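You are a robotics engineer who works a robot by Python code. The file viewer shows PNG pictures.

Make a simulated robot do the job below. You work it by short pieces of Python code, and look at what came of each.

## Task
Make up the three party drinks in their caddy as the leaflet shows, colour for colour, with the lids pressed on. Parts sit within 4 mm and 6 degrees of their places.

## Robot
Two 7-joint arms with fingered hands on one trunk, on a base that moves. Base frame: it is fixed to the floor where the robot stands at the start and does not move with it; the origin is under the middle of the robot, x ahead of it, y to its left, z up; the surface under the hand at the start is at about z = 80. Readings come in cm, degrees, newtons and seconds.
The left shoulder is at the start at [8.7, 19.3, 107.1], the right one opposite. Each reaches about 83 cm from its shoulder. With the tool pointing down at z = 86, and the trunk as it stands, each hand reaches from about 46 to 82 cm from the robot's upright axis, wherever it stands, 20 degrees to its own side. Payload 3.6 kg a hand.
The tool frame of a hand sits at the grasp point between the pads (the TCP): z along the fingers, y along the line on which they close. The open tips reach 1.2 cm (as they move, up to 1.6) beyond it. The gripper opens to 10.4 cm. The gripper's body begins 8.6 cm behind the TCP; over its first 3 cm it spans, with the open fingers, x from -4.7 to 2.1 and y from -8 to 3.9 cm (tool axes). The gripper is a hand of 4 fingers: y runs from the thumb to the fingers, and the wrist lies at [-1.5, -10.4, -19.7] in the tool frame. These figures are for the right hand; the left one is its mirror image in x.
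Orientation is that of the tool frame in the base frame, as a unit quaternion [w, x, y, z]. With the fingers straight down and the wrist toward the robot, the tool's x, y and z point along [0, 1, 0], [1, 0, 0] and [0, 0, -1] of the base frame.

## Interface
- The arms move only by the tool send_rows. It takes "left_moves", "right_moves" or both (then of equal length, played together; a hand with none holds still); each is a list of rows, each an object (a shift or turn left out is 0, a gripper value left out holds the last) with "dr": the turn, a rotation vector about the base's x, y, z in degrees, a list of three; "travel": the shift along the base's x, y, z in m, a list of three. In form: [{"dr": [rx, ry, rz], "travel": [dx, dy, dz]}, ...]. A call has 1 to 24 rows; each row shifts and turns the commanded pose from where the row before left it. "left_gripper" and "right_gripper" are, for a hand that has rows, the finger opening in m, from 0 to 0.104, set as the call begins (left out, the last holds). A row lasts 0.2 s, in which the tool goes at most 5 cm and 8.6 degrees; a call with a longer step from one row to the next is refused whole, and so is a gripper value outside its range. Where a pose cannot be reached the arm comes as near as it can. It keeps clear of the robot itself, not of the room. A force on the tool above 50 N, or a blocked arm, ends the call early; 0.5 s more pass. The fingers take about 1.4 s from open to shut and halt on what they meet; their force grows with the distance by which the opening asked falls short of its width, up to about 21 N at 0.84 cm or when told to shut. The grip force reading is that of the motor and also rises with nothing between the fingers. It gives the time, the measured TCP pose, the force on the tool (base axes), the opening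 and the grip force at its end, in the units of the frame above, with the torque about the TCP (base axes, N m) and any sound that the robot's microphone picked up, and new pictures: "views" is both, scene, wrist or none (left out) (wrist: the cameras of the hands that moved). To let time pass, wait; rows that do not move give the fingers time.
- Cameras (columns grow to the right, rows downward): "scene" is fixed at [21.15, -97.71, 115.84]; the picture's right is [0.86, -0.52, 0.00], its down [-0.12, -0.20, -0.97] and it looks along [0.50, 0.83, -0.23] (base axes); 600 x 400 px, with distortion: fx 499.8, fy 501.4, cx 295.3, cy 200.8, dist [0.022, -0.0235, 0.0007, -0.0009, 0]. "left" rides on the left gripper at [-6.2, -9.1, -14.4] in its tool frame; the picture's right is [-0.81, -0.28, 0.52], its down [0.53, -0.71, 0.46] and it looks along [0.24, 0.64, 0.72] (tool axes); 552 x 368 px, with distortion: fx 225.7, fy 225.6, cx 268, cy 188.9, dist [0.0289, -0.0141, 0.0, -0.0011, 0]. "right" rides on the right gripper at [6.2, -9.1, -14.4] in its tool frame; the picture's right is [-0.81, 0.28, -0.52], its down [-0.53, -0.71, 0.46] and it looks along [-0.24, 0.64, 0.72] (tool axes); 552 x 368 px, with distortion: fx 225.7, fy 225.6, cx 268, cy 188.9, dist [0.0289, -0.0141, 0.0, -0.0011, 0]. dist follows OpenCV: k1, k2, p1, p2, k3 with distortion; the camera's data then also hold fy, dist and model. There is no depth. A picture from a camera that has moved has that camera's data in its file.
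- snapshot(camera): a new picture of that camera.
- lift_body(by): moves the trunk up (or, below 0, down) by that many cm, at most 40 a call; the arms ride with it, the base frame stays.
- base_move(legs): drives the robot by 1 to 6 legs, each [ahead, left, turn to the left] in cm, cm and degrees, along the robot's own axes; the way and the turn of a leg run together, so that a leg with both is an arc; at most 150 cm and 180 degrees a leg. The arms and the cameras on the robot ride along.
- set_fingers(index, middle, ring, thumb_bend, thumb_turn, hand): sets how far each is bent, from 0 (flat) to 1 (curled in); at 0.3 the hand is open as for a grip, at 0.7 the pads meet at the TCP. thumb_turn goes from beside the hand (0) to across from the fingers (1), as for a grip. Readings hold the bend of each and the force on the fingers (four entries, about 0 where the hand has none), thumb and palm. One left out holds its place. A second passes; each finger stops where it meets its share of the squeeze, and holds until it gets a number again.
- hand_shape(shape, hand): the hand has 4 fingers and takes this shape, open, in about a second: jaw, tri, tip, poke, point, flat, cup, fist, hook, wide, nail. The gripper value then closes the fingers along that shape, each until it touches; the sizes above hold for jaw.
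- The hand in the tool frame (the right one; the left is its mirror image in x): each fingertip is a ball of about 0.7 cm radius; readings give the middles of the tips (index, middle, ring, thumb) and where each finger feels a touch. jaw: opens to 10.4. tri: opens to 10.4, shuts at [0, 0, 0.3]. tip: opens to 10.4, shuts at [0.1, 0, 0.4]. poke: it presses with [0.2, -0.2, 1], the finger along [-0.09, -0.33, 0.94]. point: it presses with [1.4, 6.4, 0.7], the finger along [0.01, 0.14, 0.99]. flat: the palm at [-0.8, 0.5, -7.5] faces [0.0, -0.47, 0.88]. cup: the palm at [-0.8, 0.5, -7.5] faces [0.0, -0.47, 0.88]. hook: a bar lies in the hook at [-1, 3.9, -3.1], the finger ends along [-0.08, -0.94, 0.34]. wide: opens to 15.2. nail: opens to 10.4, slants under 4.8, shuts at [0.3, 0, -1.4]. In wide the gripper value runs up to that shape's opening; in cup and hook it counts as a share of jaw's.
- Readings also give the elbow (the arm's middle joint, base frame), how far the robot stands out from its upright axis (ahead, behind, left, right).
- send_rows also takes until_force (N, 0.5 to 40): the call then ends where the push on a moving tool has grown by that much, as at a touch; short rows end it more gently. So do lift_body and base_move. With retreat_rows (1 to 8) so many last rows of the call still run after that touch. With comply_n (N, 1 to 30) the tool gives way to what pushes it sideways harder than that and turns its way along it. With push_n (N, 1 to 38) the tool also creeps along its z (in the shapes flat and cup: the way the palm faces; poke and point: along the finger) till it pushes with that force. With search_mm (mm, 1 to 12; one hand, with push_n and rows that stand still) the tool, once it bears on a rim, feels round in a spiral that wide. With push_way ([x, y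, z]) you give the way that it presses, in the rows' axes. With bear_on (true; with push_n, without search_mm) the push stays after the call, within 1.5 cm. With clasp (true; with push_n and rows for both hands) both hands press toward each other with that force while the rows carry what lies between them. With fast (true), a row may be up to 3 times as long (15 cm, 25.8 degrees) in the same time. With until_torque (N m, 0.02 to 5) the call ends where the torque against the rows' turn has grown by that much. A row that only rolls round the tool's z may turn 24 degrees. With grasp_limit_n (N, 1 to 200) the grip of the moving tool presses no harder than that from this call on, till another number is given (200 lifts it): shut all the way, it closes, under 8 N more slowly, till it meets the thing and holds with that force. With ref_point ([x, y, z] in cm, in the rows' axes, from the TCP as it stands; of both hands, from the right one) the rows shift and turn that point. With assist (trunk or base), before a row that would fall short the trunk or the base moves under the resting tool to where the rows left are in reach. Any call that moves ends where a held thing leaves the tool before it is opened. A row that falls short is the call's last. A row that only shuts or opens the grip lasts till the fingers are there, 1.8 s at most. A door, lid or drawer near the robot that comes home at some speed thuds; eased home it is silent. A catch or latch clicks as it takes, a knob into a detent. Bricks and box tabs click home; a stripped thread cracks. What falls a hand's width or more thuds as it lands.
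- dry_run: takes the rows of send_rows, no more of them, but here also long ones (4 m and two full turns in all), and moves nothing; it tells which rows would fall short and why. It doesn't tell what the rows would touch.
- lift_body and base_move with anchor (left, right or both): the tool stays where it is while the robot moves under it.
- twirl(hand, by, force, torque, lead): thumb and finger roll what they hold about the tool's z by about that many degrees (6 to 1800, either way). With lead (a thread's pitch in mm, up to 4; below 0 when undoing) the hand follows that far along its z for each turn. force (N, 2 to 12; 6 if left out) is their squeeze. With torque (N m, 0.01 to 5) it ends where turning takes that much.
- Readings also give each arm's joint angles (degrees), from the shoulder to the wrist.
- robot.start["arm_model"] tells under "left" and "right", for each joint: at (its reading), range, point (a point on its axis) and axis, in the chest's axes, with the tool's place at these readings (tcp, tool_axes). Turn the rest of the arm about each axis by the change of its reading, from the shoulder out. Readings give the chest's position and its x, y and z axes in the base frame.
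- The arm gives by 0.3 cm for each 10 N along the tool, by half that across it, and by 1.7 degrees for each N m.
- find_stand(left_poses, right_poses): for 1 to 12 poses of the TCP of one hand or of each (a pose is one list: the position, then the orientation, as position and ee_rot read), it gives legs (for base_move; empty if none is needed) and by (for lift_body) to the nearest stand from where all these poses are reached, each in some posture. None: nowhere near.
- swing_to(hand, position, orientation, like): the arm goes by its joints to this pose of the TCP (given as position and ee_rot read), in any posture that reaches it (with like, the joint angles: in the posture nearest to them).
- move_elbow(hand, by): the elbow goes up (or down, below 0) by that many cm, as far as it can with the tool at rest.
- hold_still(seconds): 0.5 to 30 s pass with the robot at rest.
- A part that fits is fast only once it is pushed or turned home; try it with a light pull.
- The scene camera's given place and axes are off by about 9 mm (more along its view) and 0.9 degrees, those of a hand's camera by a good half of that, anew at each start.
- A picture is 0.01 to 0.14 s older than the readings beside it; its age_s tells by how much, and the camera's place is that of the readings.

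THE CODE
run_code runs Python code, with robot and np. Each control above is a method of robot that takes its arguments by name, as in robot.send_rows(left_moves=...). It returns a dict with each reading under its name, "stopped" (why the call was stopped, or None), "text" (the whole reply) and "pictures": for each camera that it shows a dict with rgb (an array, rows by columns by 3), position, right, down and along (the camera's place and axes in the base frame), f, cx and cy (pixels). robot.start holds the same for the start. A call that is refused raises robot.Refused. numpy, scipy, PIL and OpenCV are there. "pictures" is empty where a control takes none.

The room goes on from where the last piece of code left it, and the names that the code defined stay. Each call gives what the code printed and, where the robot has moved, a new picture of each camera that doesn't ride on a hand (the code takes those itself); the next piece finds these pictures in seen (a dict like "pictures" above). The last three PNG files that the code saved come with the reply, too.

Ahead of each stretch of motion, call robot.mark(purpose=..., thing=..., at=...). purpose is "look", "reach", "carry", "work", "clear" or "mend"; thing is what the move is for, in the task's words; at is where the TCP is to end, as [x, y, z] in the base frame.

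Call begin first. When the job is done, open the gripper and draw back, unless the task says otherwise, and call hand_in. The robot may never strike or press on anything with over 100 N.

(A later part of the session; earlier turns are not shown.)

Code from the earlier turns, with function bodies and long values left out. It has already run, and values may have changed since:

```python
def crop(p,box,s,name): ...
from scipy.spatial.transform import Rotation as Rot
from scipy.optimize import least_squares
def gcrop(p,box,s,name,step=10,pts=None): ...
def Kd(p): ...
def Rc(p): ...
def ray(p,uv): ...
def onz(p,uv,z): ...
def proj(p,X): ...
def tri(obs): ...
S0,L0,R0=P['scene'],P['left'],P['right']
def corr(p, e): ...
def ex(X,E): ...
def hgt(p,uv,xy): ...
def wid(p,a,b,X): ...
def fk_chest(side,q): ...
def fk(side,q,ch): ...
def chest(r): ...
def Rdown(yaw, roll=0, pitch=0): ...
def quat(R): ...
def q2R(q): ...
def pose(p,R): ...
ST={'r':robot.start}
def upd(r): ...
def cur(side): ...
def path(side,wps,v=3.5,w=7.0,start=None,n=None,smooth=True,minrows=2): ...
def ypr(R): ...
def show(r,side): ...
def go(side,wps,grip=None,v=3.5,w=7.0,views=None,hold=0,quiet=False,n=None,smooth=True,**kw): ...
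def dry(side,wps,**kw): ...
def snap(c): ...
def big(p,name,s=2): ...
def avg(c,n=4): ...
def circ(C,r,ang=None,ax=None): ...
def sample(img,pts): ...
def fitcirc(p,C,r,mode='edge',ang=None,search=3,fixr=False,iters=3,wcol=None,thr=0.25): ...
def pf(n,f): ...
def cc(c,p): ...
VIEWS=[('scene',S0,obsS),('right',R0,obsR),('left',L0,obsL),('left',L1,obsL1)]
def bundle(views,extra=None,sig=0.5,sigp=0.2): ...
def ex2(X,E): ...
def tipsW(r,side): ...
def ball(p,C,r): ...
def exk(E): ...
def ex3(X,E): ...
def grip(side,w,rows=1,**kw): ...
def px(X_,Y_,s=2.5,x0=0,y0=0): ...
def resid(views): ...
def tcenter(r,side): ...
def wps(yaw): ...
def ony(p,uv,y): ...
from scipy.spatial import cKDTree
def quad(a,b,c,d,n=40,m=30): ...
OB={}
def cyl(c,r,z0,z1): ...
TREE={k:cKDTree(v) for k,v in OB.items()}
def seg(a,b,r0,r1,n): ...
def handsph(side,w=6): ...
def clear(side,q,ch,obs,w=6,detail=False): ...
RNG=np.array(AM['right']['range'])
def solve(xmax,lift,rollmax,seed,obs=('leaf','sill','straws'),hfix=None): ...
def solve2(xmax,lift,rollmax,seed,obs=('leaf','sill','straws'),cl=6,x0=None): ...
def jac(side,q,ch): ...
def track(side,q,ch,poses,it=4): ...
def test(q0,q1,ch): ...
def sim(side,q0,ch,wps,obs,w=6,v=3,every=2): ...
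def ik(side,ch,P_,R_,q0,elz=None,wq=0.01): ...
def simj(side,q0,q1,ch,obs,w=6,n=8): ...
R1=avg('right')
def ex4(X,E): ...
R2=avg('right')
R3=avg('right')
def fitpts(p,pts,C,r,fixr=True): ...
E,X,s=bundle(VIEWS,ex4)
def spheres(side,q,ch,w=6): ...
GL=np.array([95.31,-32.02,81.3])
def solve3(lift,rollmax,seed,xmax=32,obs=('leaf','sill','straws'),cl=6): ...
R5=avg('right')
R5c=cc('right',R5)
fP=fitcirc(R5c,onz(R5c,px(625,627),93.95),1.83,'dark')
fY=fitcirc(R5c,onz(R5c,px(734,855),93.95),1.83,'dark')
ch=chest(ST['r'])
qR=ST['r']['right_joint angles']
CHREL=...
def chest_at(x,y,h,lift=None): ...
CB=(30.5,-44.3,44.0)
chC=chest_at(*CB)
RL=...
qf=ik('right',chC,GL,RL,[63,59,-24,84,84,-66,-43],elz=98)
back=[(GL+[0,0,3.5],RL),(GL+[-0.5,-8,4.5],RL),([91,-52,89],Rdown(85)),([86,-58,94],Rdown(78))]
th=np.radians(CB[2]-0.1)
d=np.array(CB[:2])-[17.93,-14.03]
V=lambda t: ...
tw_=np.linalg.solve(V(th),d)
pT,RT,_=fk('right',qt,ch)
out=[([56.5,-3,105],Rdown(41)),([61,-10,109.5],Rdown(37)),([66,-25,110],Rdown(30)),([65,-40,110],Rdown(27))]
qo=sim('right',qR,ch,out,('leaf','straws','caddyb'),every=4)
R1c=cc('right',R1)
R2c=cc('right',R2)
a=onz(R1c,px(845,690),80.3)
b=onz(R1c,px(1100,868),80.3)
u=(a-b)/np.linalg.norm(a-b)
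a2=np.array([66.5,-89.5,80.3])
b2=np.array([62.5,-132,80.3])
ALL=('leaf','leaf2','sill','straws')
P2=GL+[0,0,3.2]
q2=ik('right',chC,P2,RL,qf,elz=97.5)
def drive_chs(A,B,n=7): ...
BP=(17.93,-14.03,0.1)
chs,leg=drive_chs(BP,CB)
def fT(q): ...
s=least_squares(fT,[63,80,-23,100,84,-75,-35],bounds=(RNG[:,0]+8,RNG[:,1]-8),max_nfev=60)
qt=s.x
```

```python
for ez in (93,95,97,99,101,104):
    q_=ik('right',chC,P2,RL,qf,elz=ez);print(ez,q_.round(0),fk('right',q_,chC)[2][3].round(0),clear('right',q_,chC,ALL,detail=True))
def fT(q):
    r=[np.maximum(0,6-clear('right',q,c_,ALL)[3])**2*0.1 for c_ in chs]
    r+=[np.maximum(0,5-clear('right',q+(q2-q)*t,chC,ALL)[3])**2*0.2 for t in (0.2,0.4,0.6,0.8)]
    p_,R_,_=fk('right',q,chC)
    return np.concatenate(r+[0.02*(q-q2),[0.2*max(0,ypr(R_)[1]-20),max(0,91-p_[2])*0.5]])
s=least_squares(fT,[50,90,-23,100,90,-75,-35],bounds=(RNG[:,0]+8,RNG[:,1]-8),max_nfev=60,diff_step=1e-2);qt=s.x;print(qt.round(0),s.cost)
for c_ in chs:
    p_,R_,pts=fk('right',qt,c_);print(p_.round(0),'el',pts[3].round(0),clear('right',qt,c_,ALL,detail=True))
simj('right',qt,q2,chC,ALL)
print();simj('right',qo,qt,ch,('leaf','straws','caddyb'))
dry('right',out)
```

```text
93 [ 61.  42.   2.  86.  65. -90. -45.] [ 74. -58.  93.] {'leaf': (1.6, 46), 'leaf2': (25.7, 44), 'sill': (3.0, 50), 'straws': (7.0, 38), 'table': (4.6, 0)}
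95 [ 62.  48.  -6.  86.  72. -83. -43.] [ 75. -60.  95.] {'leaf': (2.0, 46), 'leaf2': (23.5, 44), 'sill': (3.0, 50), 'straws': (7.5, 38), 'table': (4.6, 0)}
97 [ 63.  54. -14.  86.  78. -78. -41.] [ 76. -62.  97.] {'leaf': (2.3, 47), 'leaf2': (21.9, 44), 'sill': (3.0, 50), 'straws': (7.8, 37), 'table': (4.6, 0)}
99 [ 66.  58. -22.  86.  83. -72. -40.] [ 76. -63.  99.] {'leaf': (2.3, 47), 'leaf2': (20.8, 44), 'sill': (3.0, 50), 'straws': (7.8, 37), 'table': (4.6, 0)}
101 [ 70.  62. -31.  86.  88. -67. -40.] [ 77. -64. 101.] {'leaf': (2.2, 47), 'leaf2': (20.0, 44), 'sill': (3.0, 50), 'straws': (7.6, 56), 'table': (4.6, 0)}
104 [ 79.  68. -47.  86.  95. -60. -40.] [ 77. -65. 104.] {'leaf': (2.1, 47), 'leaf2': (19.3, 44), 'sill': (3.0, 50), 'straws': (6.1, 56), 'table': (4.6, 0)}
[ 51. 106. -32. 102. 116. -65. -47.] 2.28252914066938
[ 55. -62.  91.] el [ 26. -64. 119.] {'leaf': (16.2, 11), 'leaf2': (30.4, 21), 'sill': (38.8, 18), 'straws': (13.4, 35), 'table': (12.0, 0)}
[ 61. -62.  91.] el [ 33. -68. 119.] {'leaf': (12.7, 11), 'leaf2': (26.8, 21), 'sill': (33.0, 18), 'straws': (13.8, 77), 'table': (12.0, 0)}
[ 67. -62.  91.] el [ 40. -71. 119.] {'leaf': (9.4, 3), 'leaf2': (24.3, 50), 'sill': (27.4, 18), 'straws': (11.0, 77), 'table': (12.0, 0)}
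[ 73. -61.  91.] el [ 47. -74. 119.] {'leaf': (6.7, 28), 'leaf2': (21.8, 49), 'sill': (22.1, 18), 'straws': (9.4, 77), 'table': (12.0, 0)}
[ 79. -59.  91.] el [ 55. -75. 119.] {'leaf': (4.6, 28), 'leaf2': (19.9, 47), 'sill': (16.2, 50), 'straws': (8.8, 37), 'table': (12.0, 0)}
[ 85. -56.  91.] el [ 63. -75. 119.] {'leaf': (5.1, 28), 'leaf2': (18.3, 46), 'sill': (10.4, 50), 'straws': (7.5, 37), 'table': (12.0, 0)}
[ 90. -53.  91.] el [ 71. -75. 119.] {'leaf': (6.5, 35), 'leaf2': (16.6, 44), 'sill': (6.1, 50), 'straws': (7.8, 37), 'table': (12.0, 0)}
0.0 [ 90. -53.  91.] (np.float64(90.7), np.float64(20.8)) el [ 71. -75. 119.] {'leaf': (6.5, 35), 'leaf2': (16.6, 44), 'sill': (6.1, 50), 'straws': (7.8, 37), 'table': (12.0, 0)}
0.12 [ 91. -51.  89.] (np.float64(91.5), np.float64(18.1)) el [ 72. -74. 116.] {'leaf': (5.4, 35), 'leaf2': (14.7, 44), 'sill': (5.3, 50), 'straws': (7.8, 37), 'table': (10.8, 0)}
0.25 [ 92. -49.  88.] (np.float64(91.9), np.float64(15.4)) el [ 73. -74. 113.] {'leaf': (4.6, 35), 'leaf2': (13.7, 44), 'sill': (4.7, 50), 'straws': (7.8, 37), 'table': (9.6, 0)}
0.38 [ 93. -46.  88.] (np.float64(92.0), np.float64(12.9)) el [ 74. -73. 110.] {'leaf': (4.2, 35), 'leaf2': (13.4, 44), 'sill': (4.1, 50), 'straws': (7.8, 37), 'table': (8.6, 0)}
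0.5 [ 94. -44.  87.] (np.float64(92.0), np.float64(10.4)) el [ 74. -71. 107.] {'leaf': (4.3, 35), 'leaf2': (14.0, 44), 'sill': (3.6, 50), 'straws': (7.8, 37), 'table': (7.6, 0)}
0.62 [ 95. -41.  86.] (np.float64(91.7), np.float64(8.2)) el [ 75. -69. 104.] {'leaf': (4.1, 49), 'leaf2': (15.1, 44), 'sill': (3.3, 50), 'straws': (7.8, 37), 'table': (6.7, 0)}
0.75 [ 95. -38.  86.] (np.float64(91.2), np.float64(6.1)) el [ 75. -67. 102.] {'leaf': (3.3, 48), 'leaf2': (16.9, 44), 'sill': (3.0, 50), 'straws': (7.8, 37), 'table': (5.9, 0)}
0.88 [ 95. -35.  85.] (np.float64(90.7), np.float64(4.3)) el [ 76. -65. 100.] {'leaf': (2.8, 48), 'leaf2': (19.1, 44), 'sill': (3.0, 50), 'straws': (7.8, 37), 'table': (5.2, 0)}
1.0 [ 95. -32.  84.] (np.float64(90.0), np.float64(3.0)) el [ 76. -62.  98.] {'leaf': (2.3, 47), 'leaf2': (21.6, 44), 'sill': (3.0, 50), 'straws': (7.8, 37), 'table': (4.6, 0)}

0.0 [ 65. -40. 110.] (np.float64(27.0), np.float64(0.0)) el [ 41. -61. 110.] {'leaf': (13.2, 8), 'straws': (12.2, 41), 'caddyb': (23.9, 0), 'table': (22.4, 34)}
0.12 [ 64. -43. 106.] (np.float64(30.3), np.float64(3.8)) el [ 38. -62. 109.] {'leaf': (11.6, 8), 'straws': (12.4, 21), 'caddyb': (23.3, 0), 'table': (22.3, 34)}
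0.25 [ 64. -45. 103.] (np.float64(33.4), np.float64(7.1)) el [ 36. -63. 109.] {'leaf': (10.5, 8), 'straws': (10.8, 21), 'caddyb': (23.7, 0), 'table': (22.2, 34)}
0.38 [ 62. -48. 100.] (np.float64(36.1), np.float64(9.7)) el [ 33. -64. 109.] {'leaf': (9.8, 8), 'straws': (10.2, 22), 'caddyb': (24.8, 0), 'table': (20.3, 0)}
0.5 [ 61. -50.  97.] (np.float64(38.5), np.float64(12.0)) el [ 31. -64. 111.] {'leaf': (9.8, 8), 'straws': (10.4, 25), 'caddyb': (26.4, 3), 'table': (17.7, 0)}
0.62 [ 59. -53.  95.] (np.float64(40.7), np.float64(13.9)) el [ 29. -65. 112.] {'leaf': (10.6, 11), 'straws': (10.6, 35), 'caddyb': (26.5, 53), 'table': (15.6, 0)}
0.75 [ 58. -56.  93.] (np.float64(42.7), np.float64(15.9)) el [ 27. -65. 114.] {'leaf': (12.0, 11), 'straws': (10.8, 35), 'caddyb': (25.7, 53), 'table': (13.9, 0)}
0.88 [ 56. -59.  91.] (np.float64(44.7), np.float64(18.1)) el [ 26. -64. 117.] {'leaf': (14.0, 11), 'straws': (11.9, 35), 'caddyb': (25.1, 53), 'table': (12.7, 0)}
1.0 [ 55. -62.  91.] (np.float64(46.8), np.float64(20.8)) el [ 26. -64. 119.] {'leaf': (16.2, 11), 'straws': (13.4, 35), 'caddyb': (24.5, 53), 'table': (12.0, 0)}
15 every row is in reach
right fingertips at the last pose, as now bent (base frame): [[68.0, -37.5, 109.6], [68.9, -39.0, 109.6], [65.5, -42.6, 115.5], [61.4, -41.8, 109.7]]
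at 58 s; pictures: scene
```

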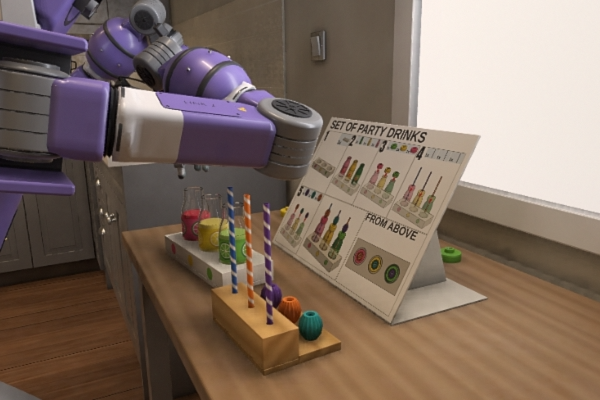

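```python
robot.mark(purpose='reach',thing='green lid',at=list(GL))
rows,ps=path('right',out,v=3.8);k=4
r=upd(robot.send_rows(right_moves=rows[:k]));show(r,'right')
if r['stopped'] is None and r['right_elbow'][2]>110:
    r=upd(robot.send_rows(right_moves=rows[k:]));show(r,'right')
    ch=chest(r);qo=r['right_joint angles'];simj('right',qo,qt,ch,('leaf','straws','caddyb'),n=4)
```

```text
t 59.6 stopped None | pos [59.14, -6.37, 108.26] yaw,tilt (np.float64(38.8), np.float64(0.3)) F [0.6, 0.6, 0.1] T [0.0, 0.02, 0.02] w 6.49 gf 0.1
   q [128.5, 18.2, -64.7, 117.2, 76.5, -92.8, 58.4] elbow [55.88, -40.28, 116.91] ff [0.0, 0.1, 0.0, 0.0, 0.1, 0.1] chest [23.9, -14.13, 113.01] base [17.93, -13.94, 0.3]
   tips [[0.93, 3.81, 0.45], [-0.9, 3.84, 0.38], [-2.5, -0.64, -5.5], [-0.06, -4.01, 0.31]]
   right joints allow a turn about the tool's z of [140.0, -170.0]
t 62.2 stopped None | pos [65.01, -40.04, 109.99] yaw,tilt (np.float64(26.8), np.float64(0.2)) F [-0.4, -1.0, -0.3] T [-0.01, 0.01, 0.02] w 6.49 gf 0.1
   q [116.7, 69.4, -47.7, 113.8, 92.6, -89.7, 17.8] elbow [38.99, -61.48, 112.8] ff [0.1, 0.1, 0.0, 0.0, 0.0, 0.1] chest [24.1, -14.05, 112.85] base [17.93, -13.93, 0.3]
   tips [[0.93, 3.81, 0.45], [-0.9, 3.84, 0.38], [-2.5, -0.64, -5.5], [-0.06, -4.01, 0.31]]
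   right joints allow a turn about the tool's z of [110.0, -130.0]
0.0 [ 65. -40. 110.] (np.float64(27.0), np.float64(0.0)) el [ 39. -62. 113.] {'leaf': (13.1, 8), 'straws': (14.6, 41), 'caddyb': (24.0, 0), 'table': (23.0, 34)}
0.25 [ 64. -45. 103.] (np.float64(32.2), np.float64(6.5)) el [ 34. -63. 111.] {'leaf': (10.4, 8), 'straws': (10.9, 21), 'caddyb': (24.0, 0), 'table': (22.3, 34)}
0.5 [ 61. -51.  97.] (np.float64(36.6), np.float64(11.0)) el [ 30. -64. 112.] {'leaf': (9.8, 8), 'straws': (10.6, 25), 'caddyb': (27.0, 2), 'table': (17.6, 0)}
0.75 [ 58. -56.  93.] (np.float64(41.0), np.float64(15.1)) el [ 27. -64. 115.] {'leaf': (12.3, 11), 'straws': (11.0, 35), 'caddyb': (26.0, 53), 'table': (13.8, 0)}
1.0 [ 55. -62.  91.] (np.float64(46.8), np.float64(20.8)) el [ 26. -64. 119.] {'leaf': (16.1, 11), 'straws': (13.4, 35), 'caddyb': (24.5, 53), 'table': (12.0, 0)}
at 62 s; pictures: scene
```

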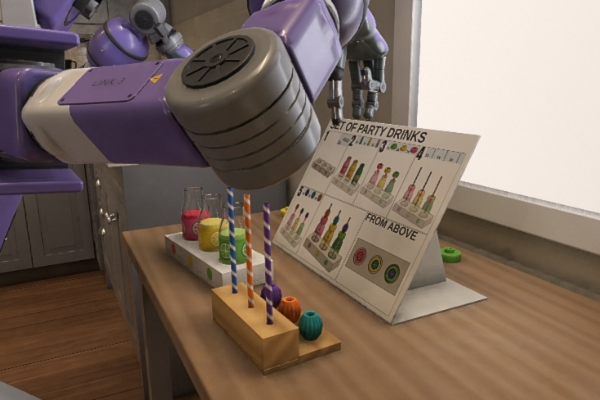

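```python
pT,RT,_=fk('right',qt,ch)
r=upd(robot.swing_to(hand='right',position=[float(v) for v in pT],orientation=quat(RT),like=[float(v) for v in qt]));show(r,'right')
qa=np.array(r['right_joint angles']);ch=chest(r)
CHREL=(Rot.from_euler('z',-0.1,degrees=True).as_matrix()@(ch[0]-[17.93,-14.03,0]),Rot.from_euler('z',-0.1,degrees=True).as_matrix()@ch[1])
chC=chest_at(*CB);chs,leg=drive_chs(BP,CB,9);print(leg)
for c_ in chs:
    p_,R_,pts=fk('right',qa,c_);print(p_.round(0),'el',pts[3].round(0),clear('right',qa,c_,ALL,detail=True),clear('left',r['left_joint angles'],c_,('leaf','straws','caddyb'),detail=True))
for ez in (104,107,110,113):
    q_=ik('right',chC,GL,RL,[79,68,-47,86,95,-60,-40],elz=ez);print(ez,q_.round(0),fk('right',q_,chC)[2][3].round(0),clear('right',q_,chC,ALL,detail=True))
```

```text
t 64.7 stopped None | pos [54.63, -61.47, 90.44] yaw,tilt (np.float64(46.8), np.float64(20.7)) F [0.2, 0.7, 0.7] T [0.0, -0.01, -0.01] w 6.49 gf 0.1
   q [51.7, 105.1, -32.5, 101.6, 115.1, -65.3, -47.2] elbow [25.75, -63.75, 119.14] ff [0.0, 0.0, 0.0, 0.0, 0.0, 0.0] chest [24.07, -14.04, 112.93] base [17.93, -13.93, 0.3]
   tips [[0.93, 3.81, 0.45], [-0.9, 3.84, 0.38], [-2.5, -0.64, -5.5], [-0.06, -4.01, 0.31]]
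[0.2938944028184025, -33.590570145937285, 43.9]
[ 55. -62.  90.] el [ 26. -64. 119.] {'leaf': (16.1, 11), 'leaf2': (30.3, 21), 'sill': (38.7, 18), 'straws': (13.4, 35), 'table': (11.9, 0)} {'leaf': (27.0, 0), 'straws': (38.4, 53), 'caddyb': (22.7, 21), 'table': (22.4, 31)}
[ 59. -62.  90.] el [ 31. -67. 119.] {'leaf': (13.4, 11), 'leaf2': (27.5, 21), 'sill': (34.4, 18), 'straws': (14.4, 77), 'table': (11.9, 0)} {'leaf': (28.9, 0), 'straws': (36.2, 53), 'caddyb': (21.9, 21), 'table': (22.4, 31)}
[ 64. -62.  90.] el [ 36. -70. 119.] {'leaf': (10.9, 3), 'leaf2': (25.5, 50), 'sill': (30.1, 18), 'straws': (12.5, 77), 'table': (11.9, 0)} {'leaf': (30.7, 0), 'straws': (34.0, 53), 'caddyb': (21.3, 21), 'table': (22.4, 31)}
[ 69. -62.  90.] el [ 42. -72. 119.] {'leaf': (8.6, 3), 'leaf2': (23.7, 50), 'sill': (26.0, 18), 'straws': (10.6, 77), 'table': (11.9, 0)} {'leaf': (32.4, 0), 'straws': (31.8, 53), 'caddyb': (20.7, 21), 'table': (22.4, 31)}
[ 73. -61.  90.] el [ 47. -74. 119.] {'leaf': (6.7, 28), 'leaf2': (21.7, 49), 'sill': (22.0, 18), 'straws': (9.6, 77), 'table': (11.9, 0)} {'leaf': (34.0, 0), 'straws': (29.5, 53), 'caddyb': (20.4, 21), 'table': (22.4, 31)}
[ 78. -59.  90.] el [ 53. -75. 119.] {'leaf': (4.9, 28), 'leaf2': (20.3, 48), 'sill': (17.6, 50), 'straws': (9.1, 71), 'table': (11.9, 0)} {'leaf': (35.5, 0), 'straws': (27.1, 53), 'caddyb': (20.1, 21), 'table': (22.4, 31)}
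[ 82. -58.  90.] el [ 59. -75. 119.] {'leaf': (4.5, 28), 'leaf2': (18.7, 46), 'sill': (13.1, 50), 'straws': (8.0, 37), 'table': (11.9, 0)} {'leaf': (37.0, 0), 'straws': (24.8, 53), 'caddyb': (20.0, 21), 'table': (22.4, 31)}
[ 86. -56.  90.] el [ 65. -75. 119.] {'leaf': (5.4, 29), 'leaf2': (18.2, 46), 'sill': (9.0, 50), 'straws': (7.4, 37), 'table': (11.9, 0)} {'leaf': (38.3, 0), 'straws': (22.5, 53), 'caddyb': (20.2, 21), 'table': (22.4, 31)}
[ 90. -53.  90.] el [ 71. -75. 119.] {'leaf': (6.4, 35), 'leaf2': (16.4, 44), 'sill': (6.0, 50), 'straws': (7.8, 37), 'table': (11.9, 0)} {'leaf': (39.6, 0), 'straws': (20.3, 53), 'caddyb': (20.0, 0), 'table': (22.4, 31)}
104 [ 81.  68. -54.  84.  98. -54. -43.] [ 77. -65. 104.] {'leaf': (2.9, 47), 'leaf2': (19.5, 44), 'sill': (3.0, 50), 'straws': (5.9, 56), 'table': (1.4, 0)}
107 [ 97.  70. -77.  84. 106. -48. -45.] [ 78. -65. 107.] {'leaf': (2.5, 47), 'leaf2': (19.7, 44), 'sill': (3.0, 50), 'straws': (3.7, 56), 'table': (1.4, 0)}
110 [ 116.   70. -102.   84.  115.  -41.  -48.] [ 79. -64. 110.] {'leaf': (2.2, 47), 'leaf2': (20.4, 44), 'sill': (3.0, 50), 'straws': (2.6, 56), 'table': (1.4, 0)}
113 [ 132.   68. -126.   84.  128.  -35.  -54.] [ 79. -63. 113.] {'leaf': (2.0, 47), 'leaf2': (22.0, 44), 'sill': (3.0, 50), 'straws': (3.8, 56), 'table': (1.4, 0)}
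at 65 s; pictures: scene
```

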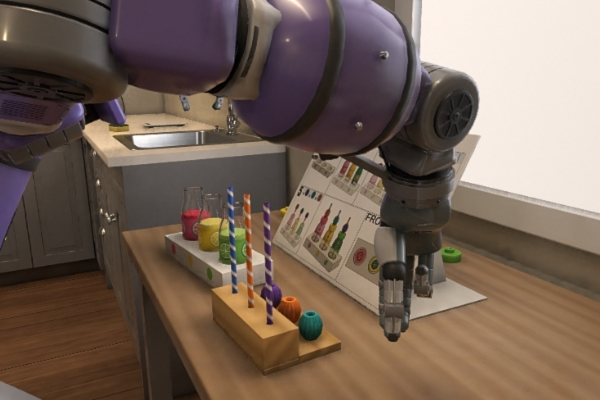

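```python
r=upd(robot.base_move(legs=[[v*0.75 for v in leg]]));show(r,'right');print(r['stands out'])
S13=avg('scene');big(S13,'a.png',2);R6=avg('right');big(R6,'b.png',2.5)
```

```text
t 67.7 stopped None | pos [81.63, -57.81, 90.59] yaw,tilt (np.float64(79.5), np.float64(20.6)) F [-0.1, 1.2, -0.2] T [-0.02, 0.01, -0.03] w 6.49 gf 0.0
   q [51.7, 105.1, -32.5, 101.6, 115.0, -65.3, -47.1] elbow [58.68, -75.45, 119.11] ff [0.0, 0.0, 0.1, 0.1, 0.0, 0.0] chest [30.32, -34.39, 113.0] base [24.92, -38.27, 32.8]
   tips [[0.93, 3.81, 0.45], [-0.9, 3.84, 0.38], [-2.5, -0.64, -5.5], [-0.06, -4.01, 0.31]]
[53.7, 27.3, 55.9, 58.9]
at 68 s; pictures: scene, a.png, b.png
```

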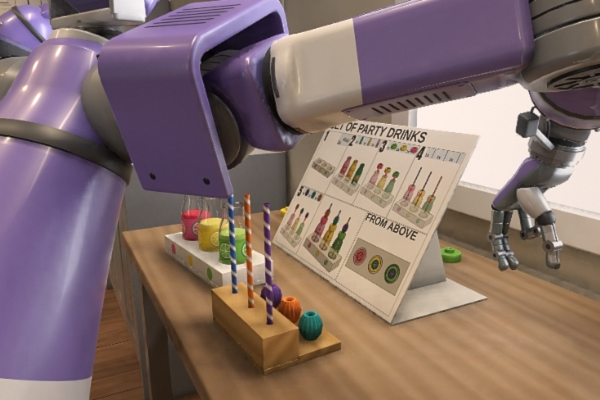

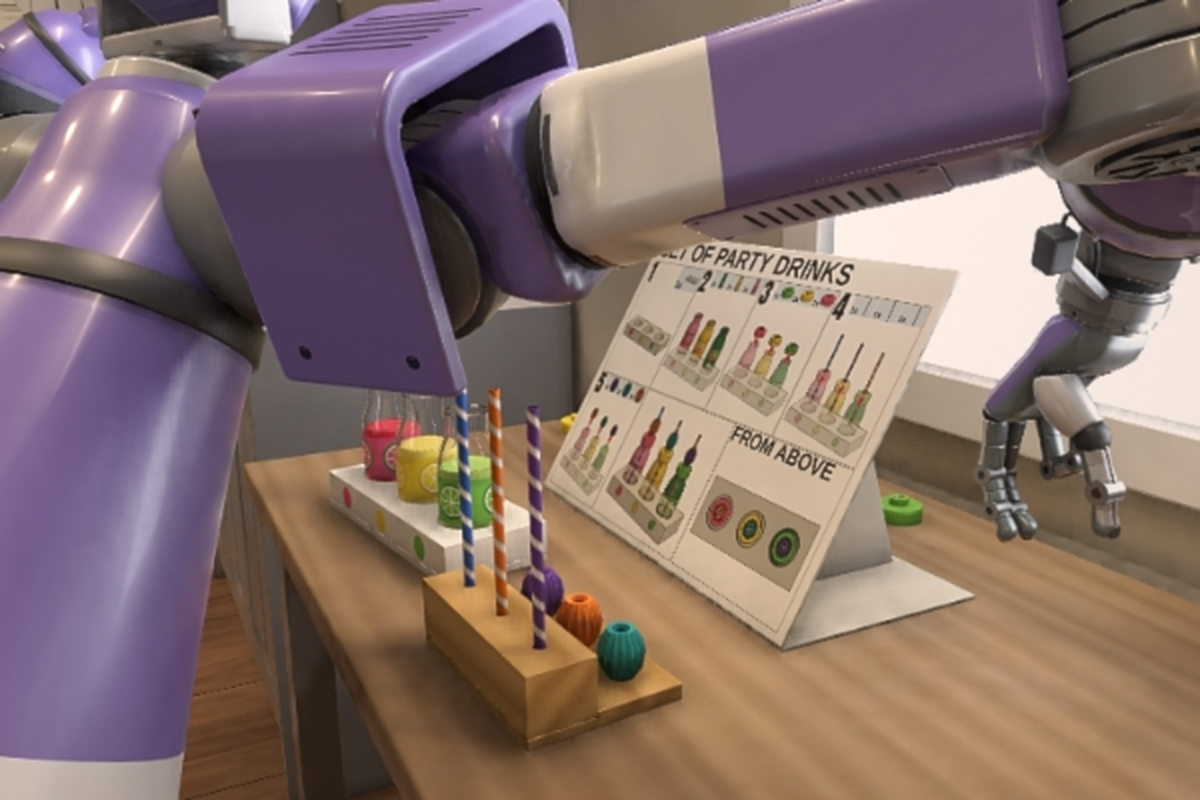

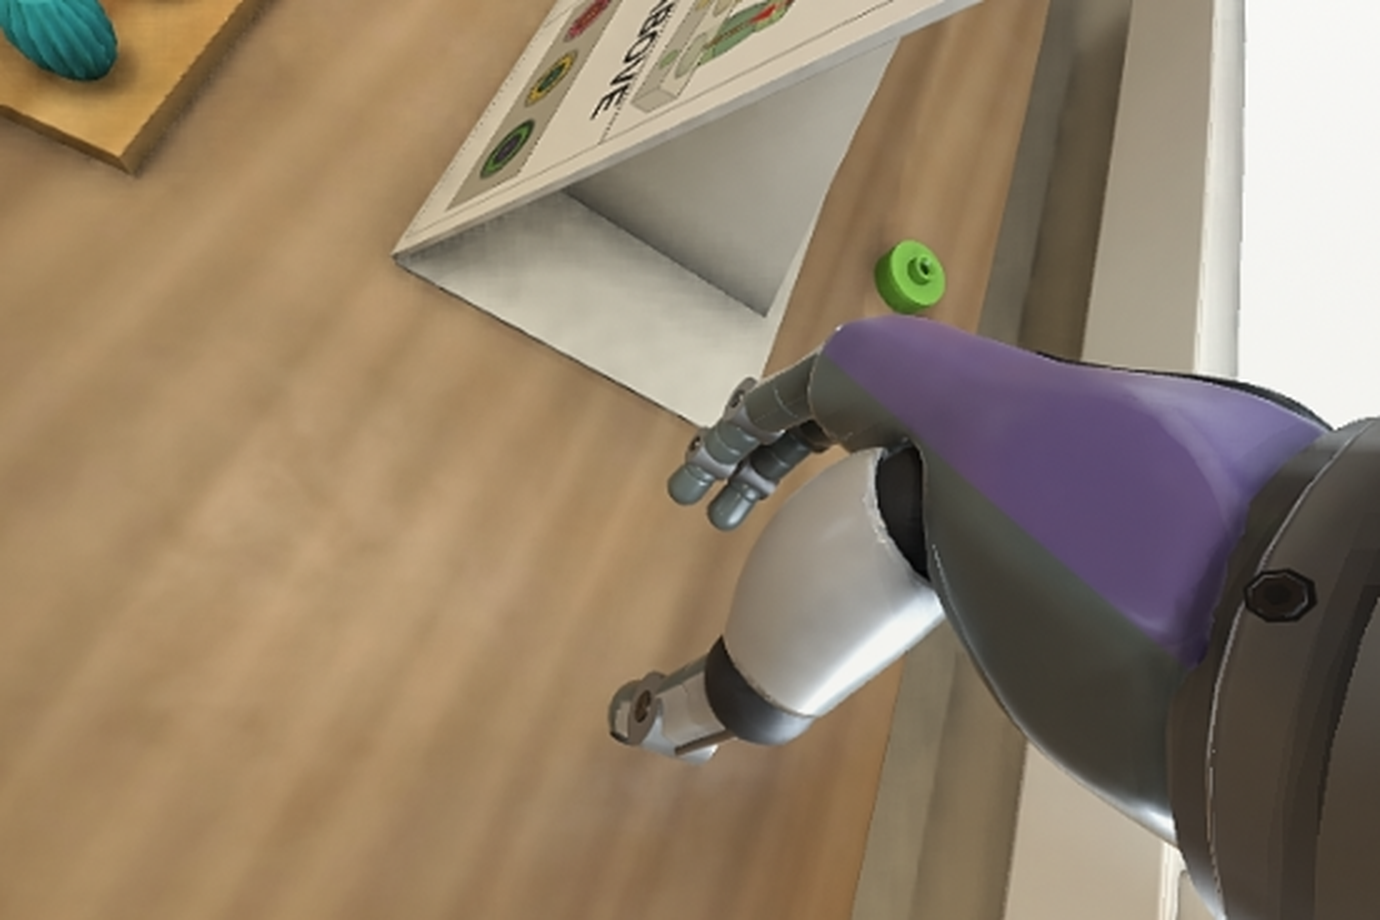

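```python
Sc=cc('scene',S13)
for uv in [(125,185),(104,300),(95,355),(90,399)]: print(uv,ony(Sc,uv,-41),ony(Sc,uv,-46))
print('edge',onz(Sc,(205,399),80.1),onz(Sc,(165,318),80.1))
print('bracket low',ony(Sc,(232,196),-55),ony(Sc,(142,189),-47))
R6c=cc('right',R6)
print(onz(R6c,px(925,265),82.19),onz(R6c,px(394,255),80.45),onz(R6c,px(768,317),80.4))
gcrop(R6,(340,85,390,135),16,'a.png',pts=np.r_[proj(R6c,circ(X['lidG'],0.85)),proj(R6c,circ(X['lidG']-[0,0,0.7],2.1)),proj(R6c,circ(X['lidG']-[0,0,2.05],2.1))])
R3c=cc('right',R3)
gcrop(R3,(115,55,165,105),16,'b.png',pts=np.r_[proj(R3c,circ(X['lidG'],0.85)),proj(R3c,circ(X['lidG']-[0,0,0.7],2.1)),proj(R3c,circ(X['lidG']-[0,0,2.05],2.1))])
```

```text
(125, 185) [ 33.7  -41.   103.81] [ 32.69 -46.   104.81]
(104, 300) [ 30.25 -41.    91.11] [ 29.55 -46.    93.25]
(95, 355) [ 28.66 -41.    84.79] [ 28.1 -46.   87.5]
(90, 399) [ 27.58 -41.    79.55] [ 27.12 -46.    82.73]
edge [ 38.52 -48.83  80.1 ] [ 40.44 -27.04  80.1 ]
bracket low [ 40.26 -55.   104.44] [ 34.07 -47.   104.42]
[ 95.2  -31.94  82.19] [ 67.5  -46.77  80.45] [ 86.28 -39.9   80.4 ]
at 68 s; pictures: a.png, b.png
```

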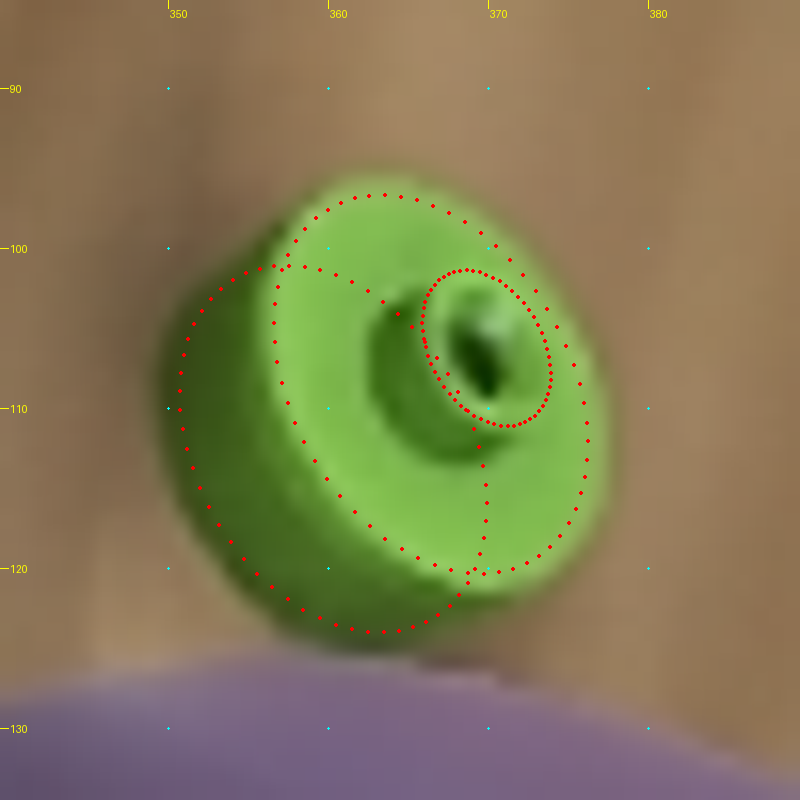

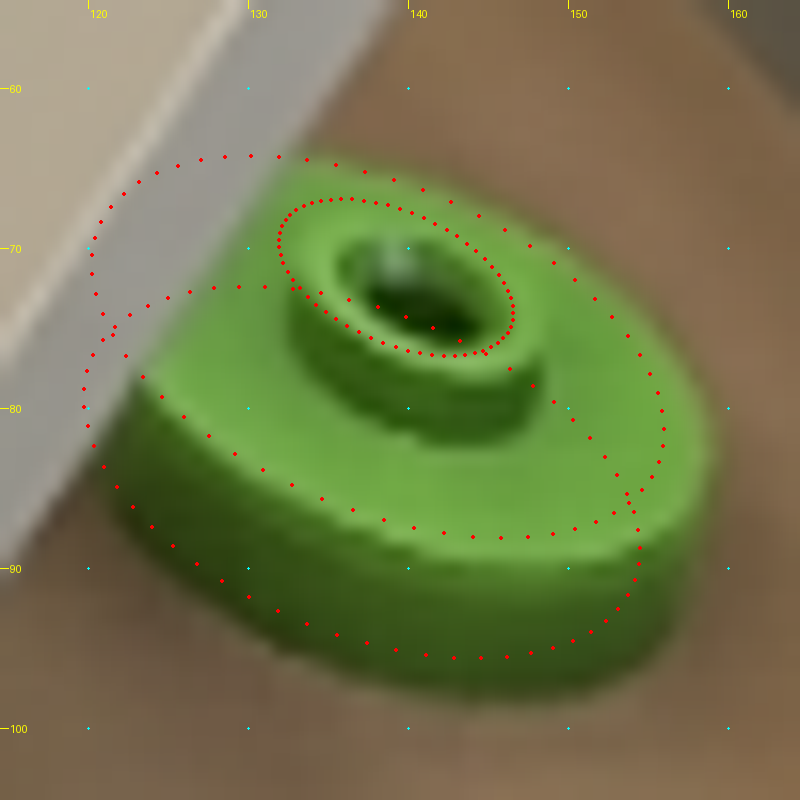

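```python
VIEWS.append(('right',R6,dict(lidG=(369.7,106.2),lBR=px(394,255),gus=px(768,317))))
E,X,s=bundle(VIEWS,ex4);CAL=E;print(E,np.sqrt(np.mean(s.fun**2)));resid(VIEWS);print(X['lidG'])
def basepose(r):
    cp,cR=chest(r);h=np.degrees(np.arctan2(cR[1,0],cR[0,0]));b=r['robot x, y, heading'];return (b[0],b[1],h)
CB=(31.0,-44.2,43.5);print(basepose(ST['r']))
chs,leg=drive_chs((25.03,-38.0,32.9),CB,4);print(leg)
r=upd(robot.base_move(legs=[leg]));show(r,'right')
chC=chest(r);qa=np.array(r['right_joint angles'])
GL=np.r_[X['lidG'][:2],81.2];P2=GL+[0,0,3.3]
q2=ik('right',chC,P2,RL,qf,elz=99);print(q2.round(0))
simj('right',qa,q2,chC,ALL)
```

```text
{'scene': array([ 0.59,  0.45,  1.64, -0.47, -0.44,  0.78]), 'left': array([0.23, 0.07, 0.18, 0.09, 0.28, 0.18]), 'right': array([-0.48, -0.09,  0.03,  0.15,  0.2 , -0.46])} 0.5994620775896713
  view 4 left lidP [-2.21  0.11]
  view 10 right cFL [ 2.24 -0.87]
  view 10 right dP [ 1.9  -0.79]
[ 95.21 -32.11  82.23]
(24.92, -38.27, np.float64(32.79337938654311))
[0.8586576193914913, -8.57643663071316, 10.600000000000001]
t 68.9 stopped None | pos [90.54, -53.69, 90.45] yaw,tilt (np.float64(90.1), np.float64(20.7)) F [0.0, -0.9, -0.4] T [0.0, 0.03, 0.0] w 6.49 gf 0.2
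   q [51.7, 105.0, -32.4, 101.6, 115.0, -65.4, -47.0] elbow [71.14, -74.79, 118.85] ff [0.0, 0.0, 0.0, 0.1, 0.0, 0.0] chest [35.88, -39.9, 112.99] base [31.13, -43.79, 43.3]
   tips [[0.93, 3.81, 0.45], [-0.9, 3.84, 0.38], [-2.5, -0.64, -5.5], [-0.06, -4.01, 0.31]]
[ 65.  59. -22.  88.  83. -72. -39.]
0.0 [ 91. -54.  90.] (np.float64(90.1), np.float64(20.6)) el [ 71. -75. 119.] {'leaf': (7.0, 35), 'leaf2': (15.9, 44), 'sill': (5.2, 50), 'straws': (7.9, 37), 'table': (11.9, 0)}
0.12 [ 92. -51.  89.] (np.float64(90.5), np.float64(18.0)) el [ 72. -75. 116.] {'leaf': (6.0, 35), 'leaf2': (14.2, 44), 'sill': (4.6, 50), 'straws': (7.9, 37), 'table': (10.6, 0)}
0.25 [ 93. -49.  88.] (np.float64(90.8), np.float64(15.3)) el [ 73. -74. 113.] {'leaf': (5.2, 35), 'leaf2': (13.2, 44), 'sill': (4.0, 50), 'straws': (7.9, 37), 'table': (9.3, 0)}
0.38 [ 93. -47.  87.] (np.float64(90.9), np.float64(12.8)) el [ 74. -73. 111.] {'leaf': (4.8, 35), 'leaf2': (13.0, 44), 'sill': (3.6, 50), 'straws': (7.9, 37), 'table': (8.2, 0)}
0.5 [ 94. -44.  86.] (np.float64(90.9), np.float64(10.3)) el [ 75. -72. 108.] {'leaf': (4.7, 35), 'leaf2': (13.4, 44), 'sill': (3.3, 50), 'straws': (7.9, 37), 'table': (7.2, 0)}
0.62 [ 95. -41.  86.] (np.float64(90.8), np.float64(7.9)) el [ 76. -70. 105.] {'leaf': (4.6, 49), 'leaf2': (14.4, 44), 'sill': (3.0, 50), 'straws': (7.9, 37), 'table': (6.3, 0)}
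0.75 [ 95. -38.  85.] (np.float64(90.6), np.float64(5.7)) el [ 76. -68. 103.] {'leaf': (3.7, 48), 'leaf2': (16.0, 44), 'sill': (2.9, 50), 'straws': (7.9, 37), 'table': (5.6, 0)}
0.88 [ 95. -35.  85.] (np.float64(90.3), np.float64(3.9)) el [ 76. -66. 101.] {'leaf': (3.1, 48), 'leaf2': (17.9, 44), 'sill': (2.9, 50), 'straws': (7.9, 37), 'table': (5.0, 0)}
1.0 [ 95. -32.  84.] (np.float64(90.0), np.float64(3.0)) el [ 77. -64.  99.] {'leaf': (2.5, 47), 'leaf2': (20.1, 44), 'sill': (3.1, 50), 'straws': (7.8, 56), 'table': (4.6, 0)}
at 69 s; pictures: scene
```

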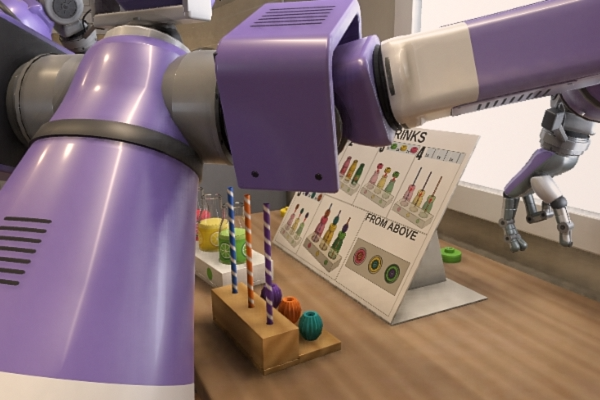

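```python
r=upd(robot.swing_to(hand='right',position=[float(v) for v in P2],orientation=quat(RL),like=[float(v) for v in q2]));show(r,'right')
print(clear('right',r['right_joint angles'],chest(r),ALL,detail=True))
R7=avg('right');R7c=cc('right',R7);big(R7,'a.png',2.5)
def lidpts(pc,top): return np.r_[proj(pc,circ(top,0.9)),proj(pc,circ(top-[0,0,0.7],2.33)),proj(pc,circ(top-[0,0,2.05],2.33))]
gcrop(R7,(200,200,310,300),9,'b.png',pts=lidpts(R7c,X['lidG']))
```

```text
t 70.9 stopped None | pos [95.29, -32.04, 84.44] yaw,tilt (np.float64(89.8), np.float64(3.1)) F [-0.3, -0.2, -0.2] T [-0.04, 0.02, 0.0] w 6.49 gf 0.0
   q [65.1, 58.4, -22.1, 87.8, 82.6, -72.0, -38.7] elbow [76.42, -63.57, 99.36] ff [0.0, 0.1, 0.0, 0.0, 0.1, 0.1] chest [35.56, -39.87, 112.91] base [31.1, -43.76, 43.3]
   tips [[0.93, 3.81, 0.45], [-0.9, 3.84, 0.38], [-2.5, -0.64, -5.5], [-0.06, -4.01, 0.31]]
{'leaf': (2.4, 47), 'leaf2': (20.4, 44), 'sill': (3.2, 50), 'straws': (7.8, 37), 'table': (4.5, 0)}
at 71 s; pictures: scene, a.png, b.png
```

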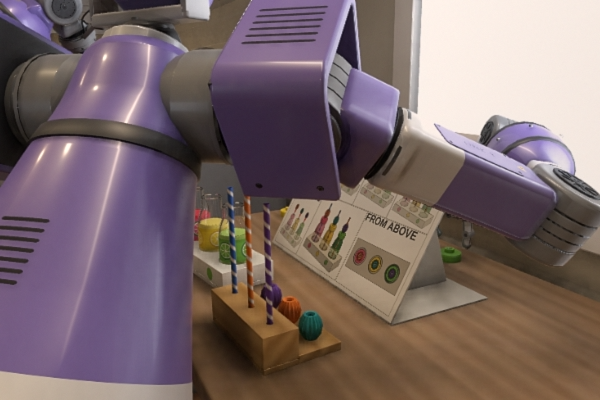

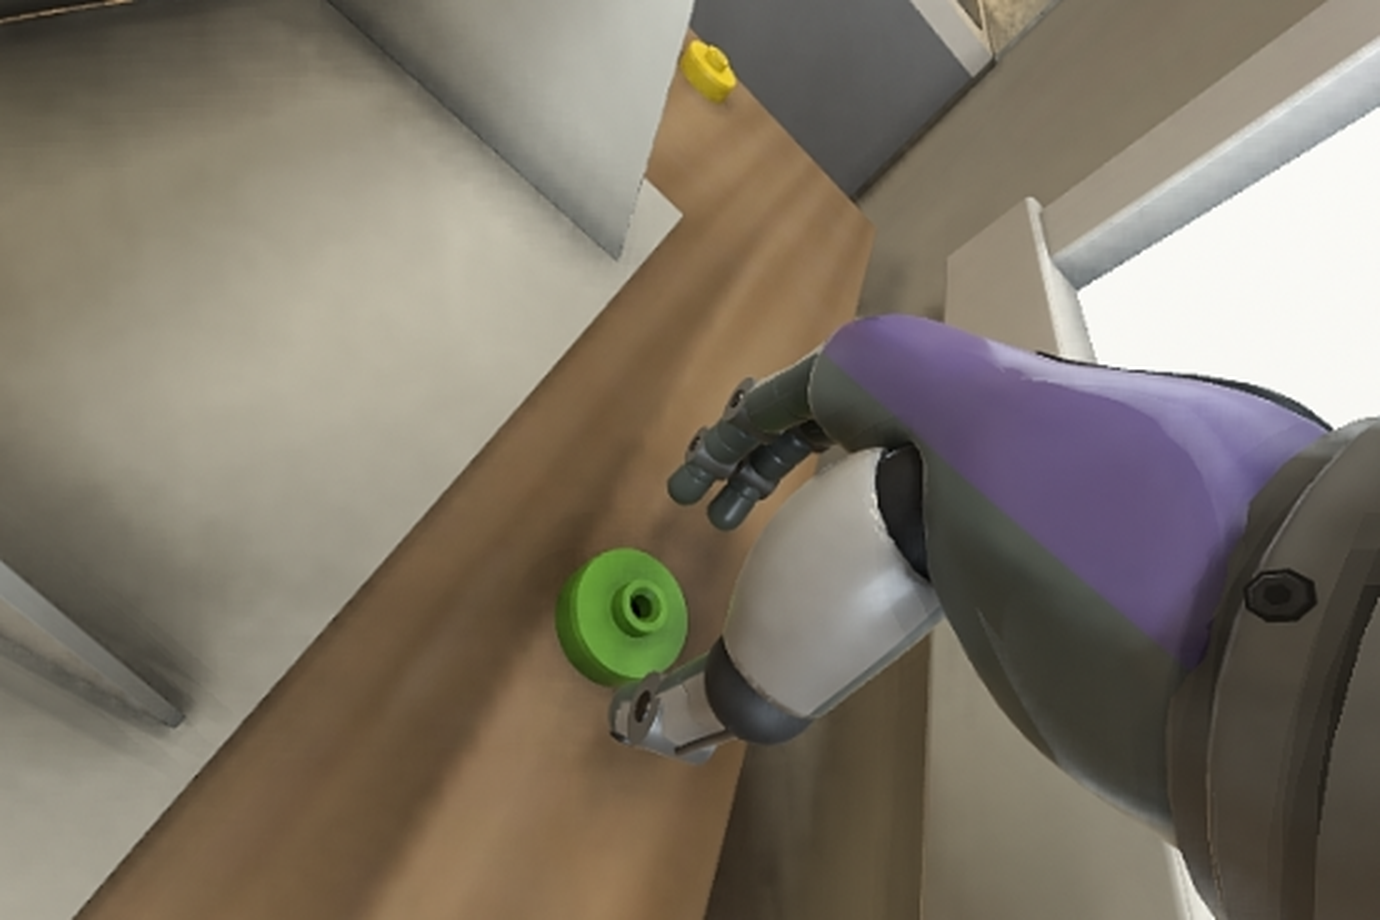

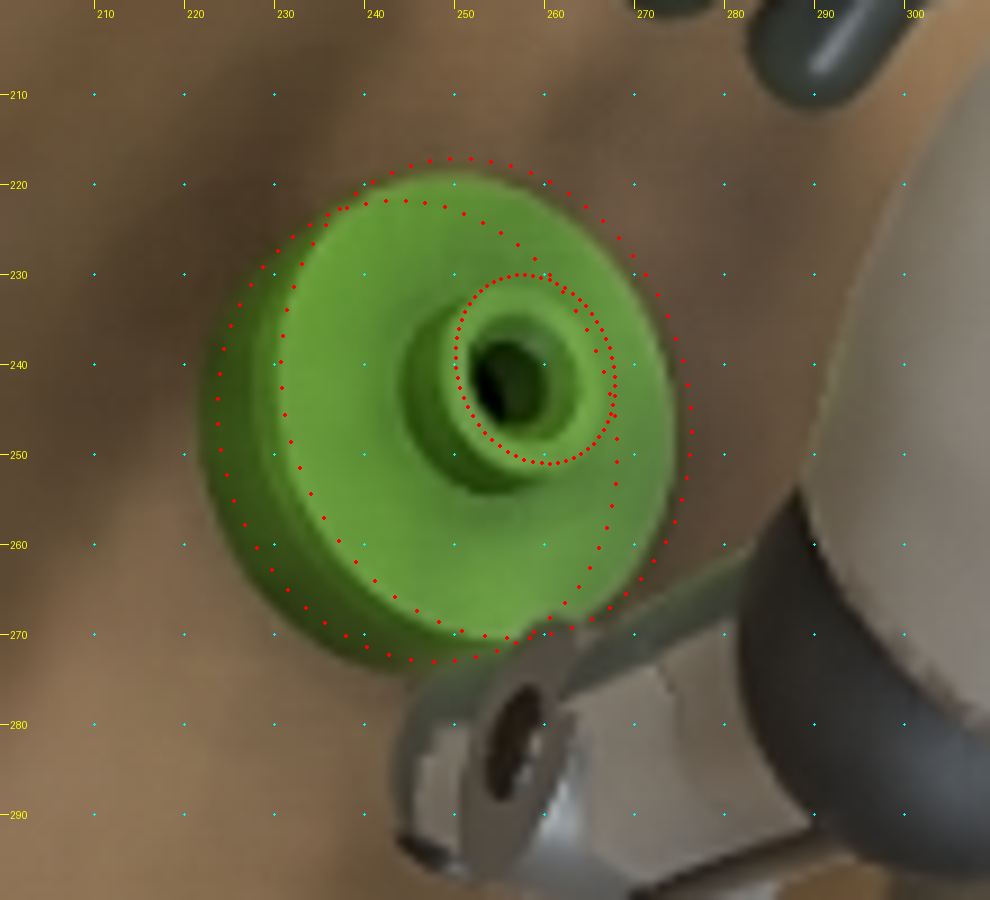

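```python
f=fitcirc(R7c,onz(R7c,(257.7,241.3),82.2),0.58,'edge',wcol=[0.3,1,0],search=2);pf('sink',f)
f2=fitcirc(R7c,f['C']-[0,0,0.7],2.25,'edge',wcol=[0,-1,0],search=2.5);pf('top',f2)
VIEWS.append(('right',R7,dict(lidG=tuple(f['uv']),fBL=px(684,214),lidY=px(718,57),gus=px(184,722))))
VIEWS[-1][2].pop('gus')
E,X,s=bundle(VIEWS,ex4);CAL=E;print(E,np.sqrt(np.mean(s.fun**2)));resid(VIEWS);print(X['lidG'],X['lidY'],X['lidP'])
R7c=cc('right',R7);c=onz(R7c,f['uv'],X['lidG'][2]);print(c)
p,R=cur('right');g=np.r_[c[:2],80.95]-R@np.array([-0.03,-0.08,0.35]);print(g)
```

```text
sink [ 95.14 -32.24  82.2 ] r 0.613 uv [257.84 241.4 ] res 0.1 72
top [ 95.13 -32.25  81.5 ] r 2.249 uv [253.52 243.49] res 0.1 72
{'scene': array([ 0.6 ,  0.47,  1.64, -0.47, -0.45,  0.77]), 'left': array([0.22, 0.08, 0.19, 0.1 , 0.31, 0.19]), 'right': array([-0.47, -0.1 ,  0.04,  0.14,  0.21, -0.46])} 0.5975477962130581
  view 4 left lidP [-2.32  0.22]
  view 10 right cFL [ 2.14 -0.82]
[ 95.11 -32.24  82.31] [85.07 12.98 82.09] [79.93  2.27 82.04]
[ 95.1  -32.29  82.31]
[ 95.05 -32.21  81.3 ]
at 71 s; pictures: none, as the robot has not moved
```

```python
g=np.array([95.07,-32.18,81.33])
robot.mark(purpose='reach',thing='green lid',at=list(g))
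r=go('right',[(g+[0,0,1.2],None),(g,None)],v=0.8,until_force=3)
R8=avg('right');R8c=cc('right',R8);p,R=cur('right')
f=fitcirc(R8c,X['lidG'],0.61,'edge',wcol=[0.3,1,0],search=2);pf('sink',f);print('in tool',R.T@(f['C']-p))
print(clear('right',r['right_joint angles'],chest(r),ALL,detail=True))
gcrop(R8,(220,170,330,300),8,'a.png',pts=f['e'])
S14=avg('scene');gcrop(S14,(420,200,500,280),10,'b.png')
```

```text
t 72.6 stopped None | pos [95.1, -32.31, 81.47] yaw,tilt (np.float64(89.9), np.float64(3.1)) F [-0.3, 0.7, -0.5] T [0.0, -0.01, 0.05] w 6.49 gf 0.1
   q [61.5, 57.6, -22.2, 86.7, 82.0, -68.4, -40.9] elbow [75.75, -63.49, 98.12] ff [0.0, 0.0, 0.0, 0.1, 0.0, 0.0] chest [35.56, -39.87, 112.91] base [31.1, -43.76, 43.3]
   tips [[0.93, 3.81, 0.45], [-0.9, 3.84, 0.38], [-2.5, -0.64, -5.5], [-0.06, -4.01, 0.31]]
   right joints allow a turn about the tool's z of [120.0, -130.0]
sink [ 95.18 -32.16  82.31] r 0.617 uv [282.53 229.67] res 0.09 55
in tool [-0.12  0.15 -0.83]
{'leaf': (3.2, 47), 'leaf2': (20.1, 44), 'sill': (3.3, 31), 'straws': (7.8, 37), 'table': (1.4, 0)}
at 73 s; pictures: scene, a.png, b.png
```

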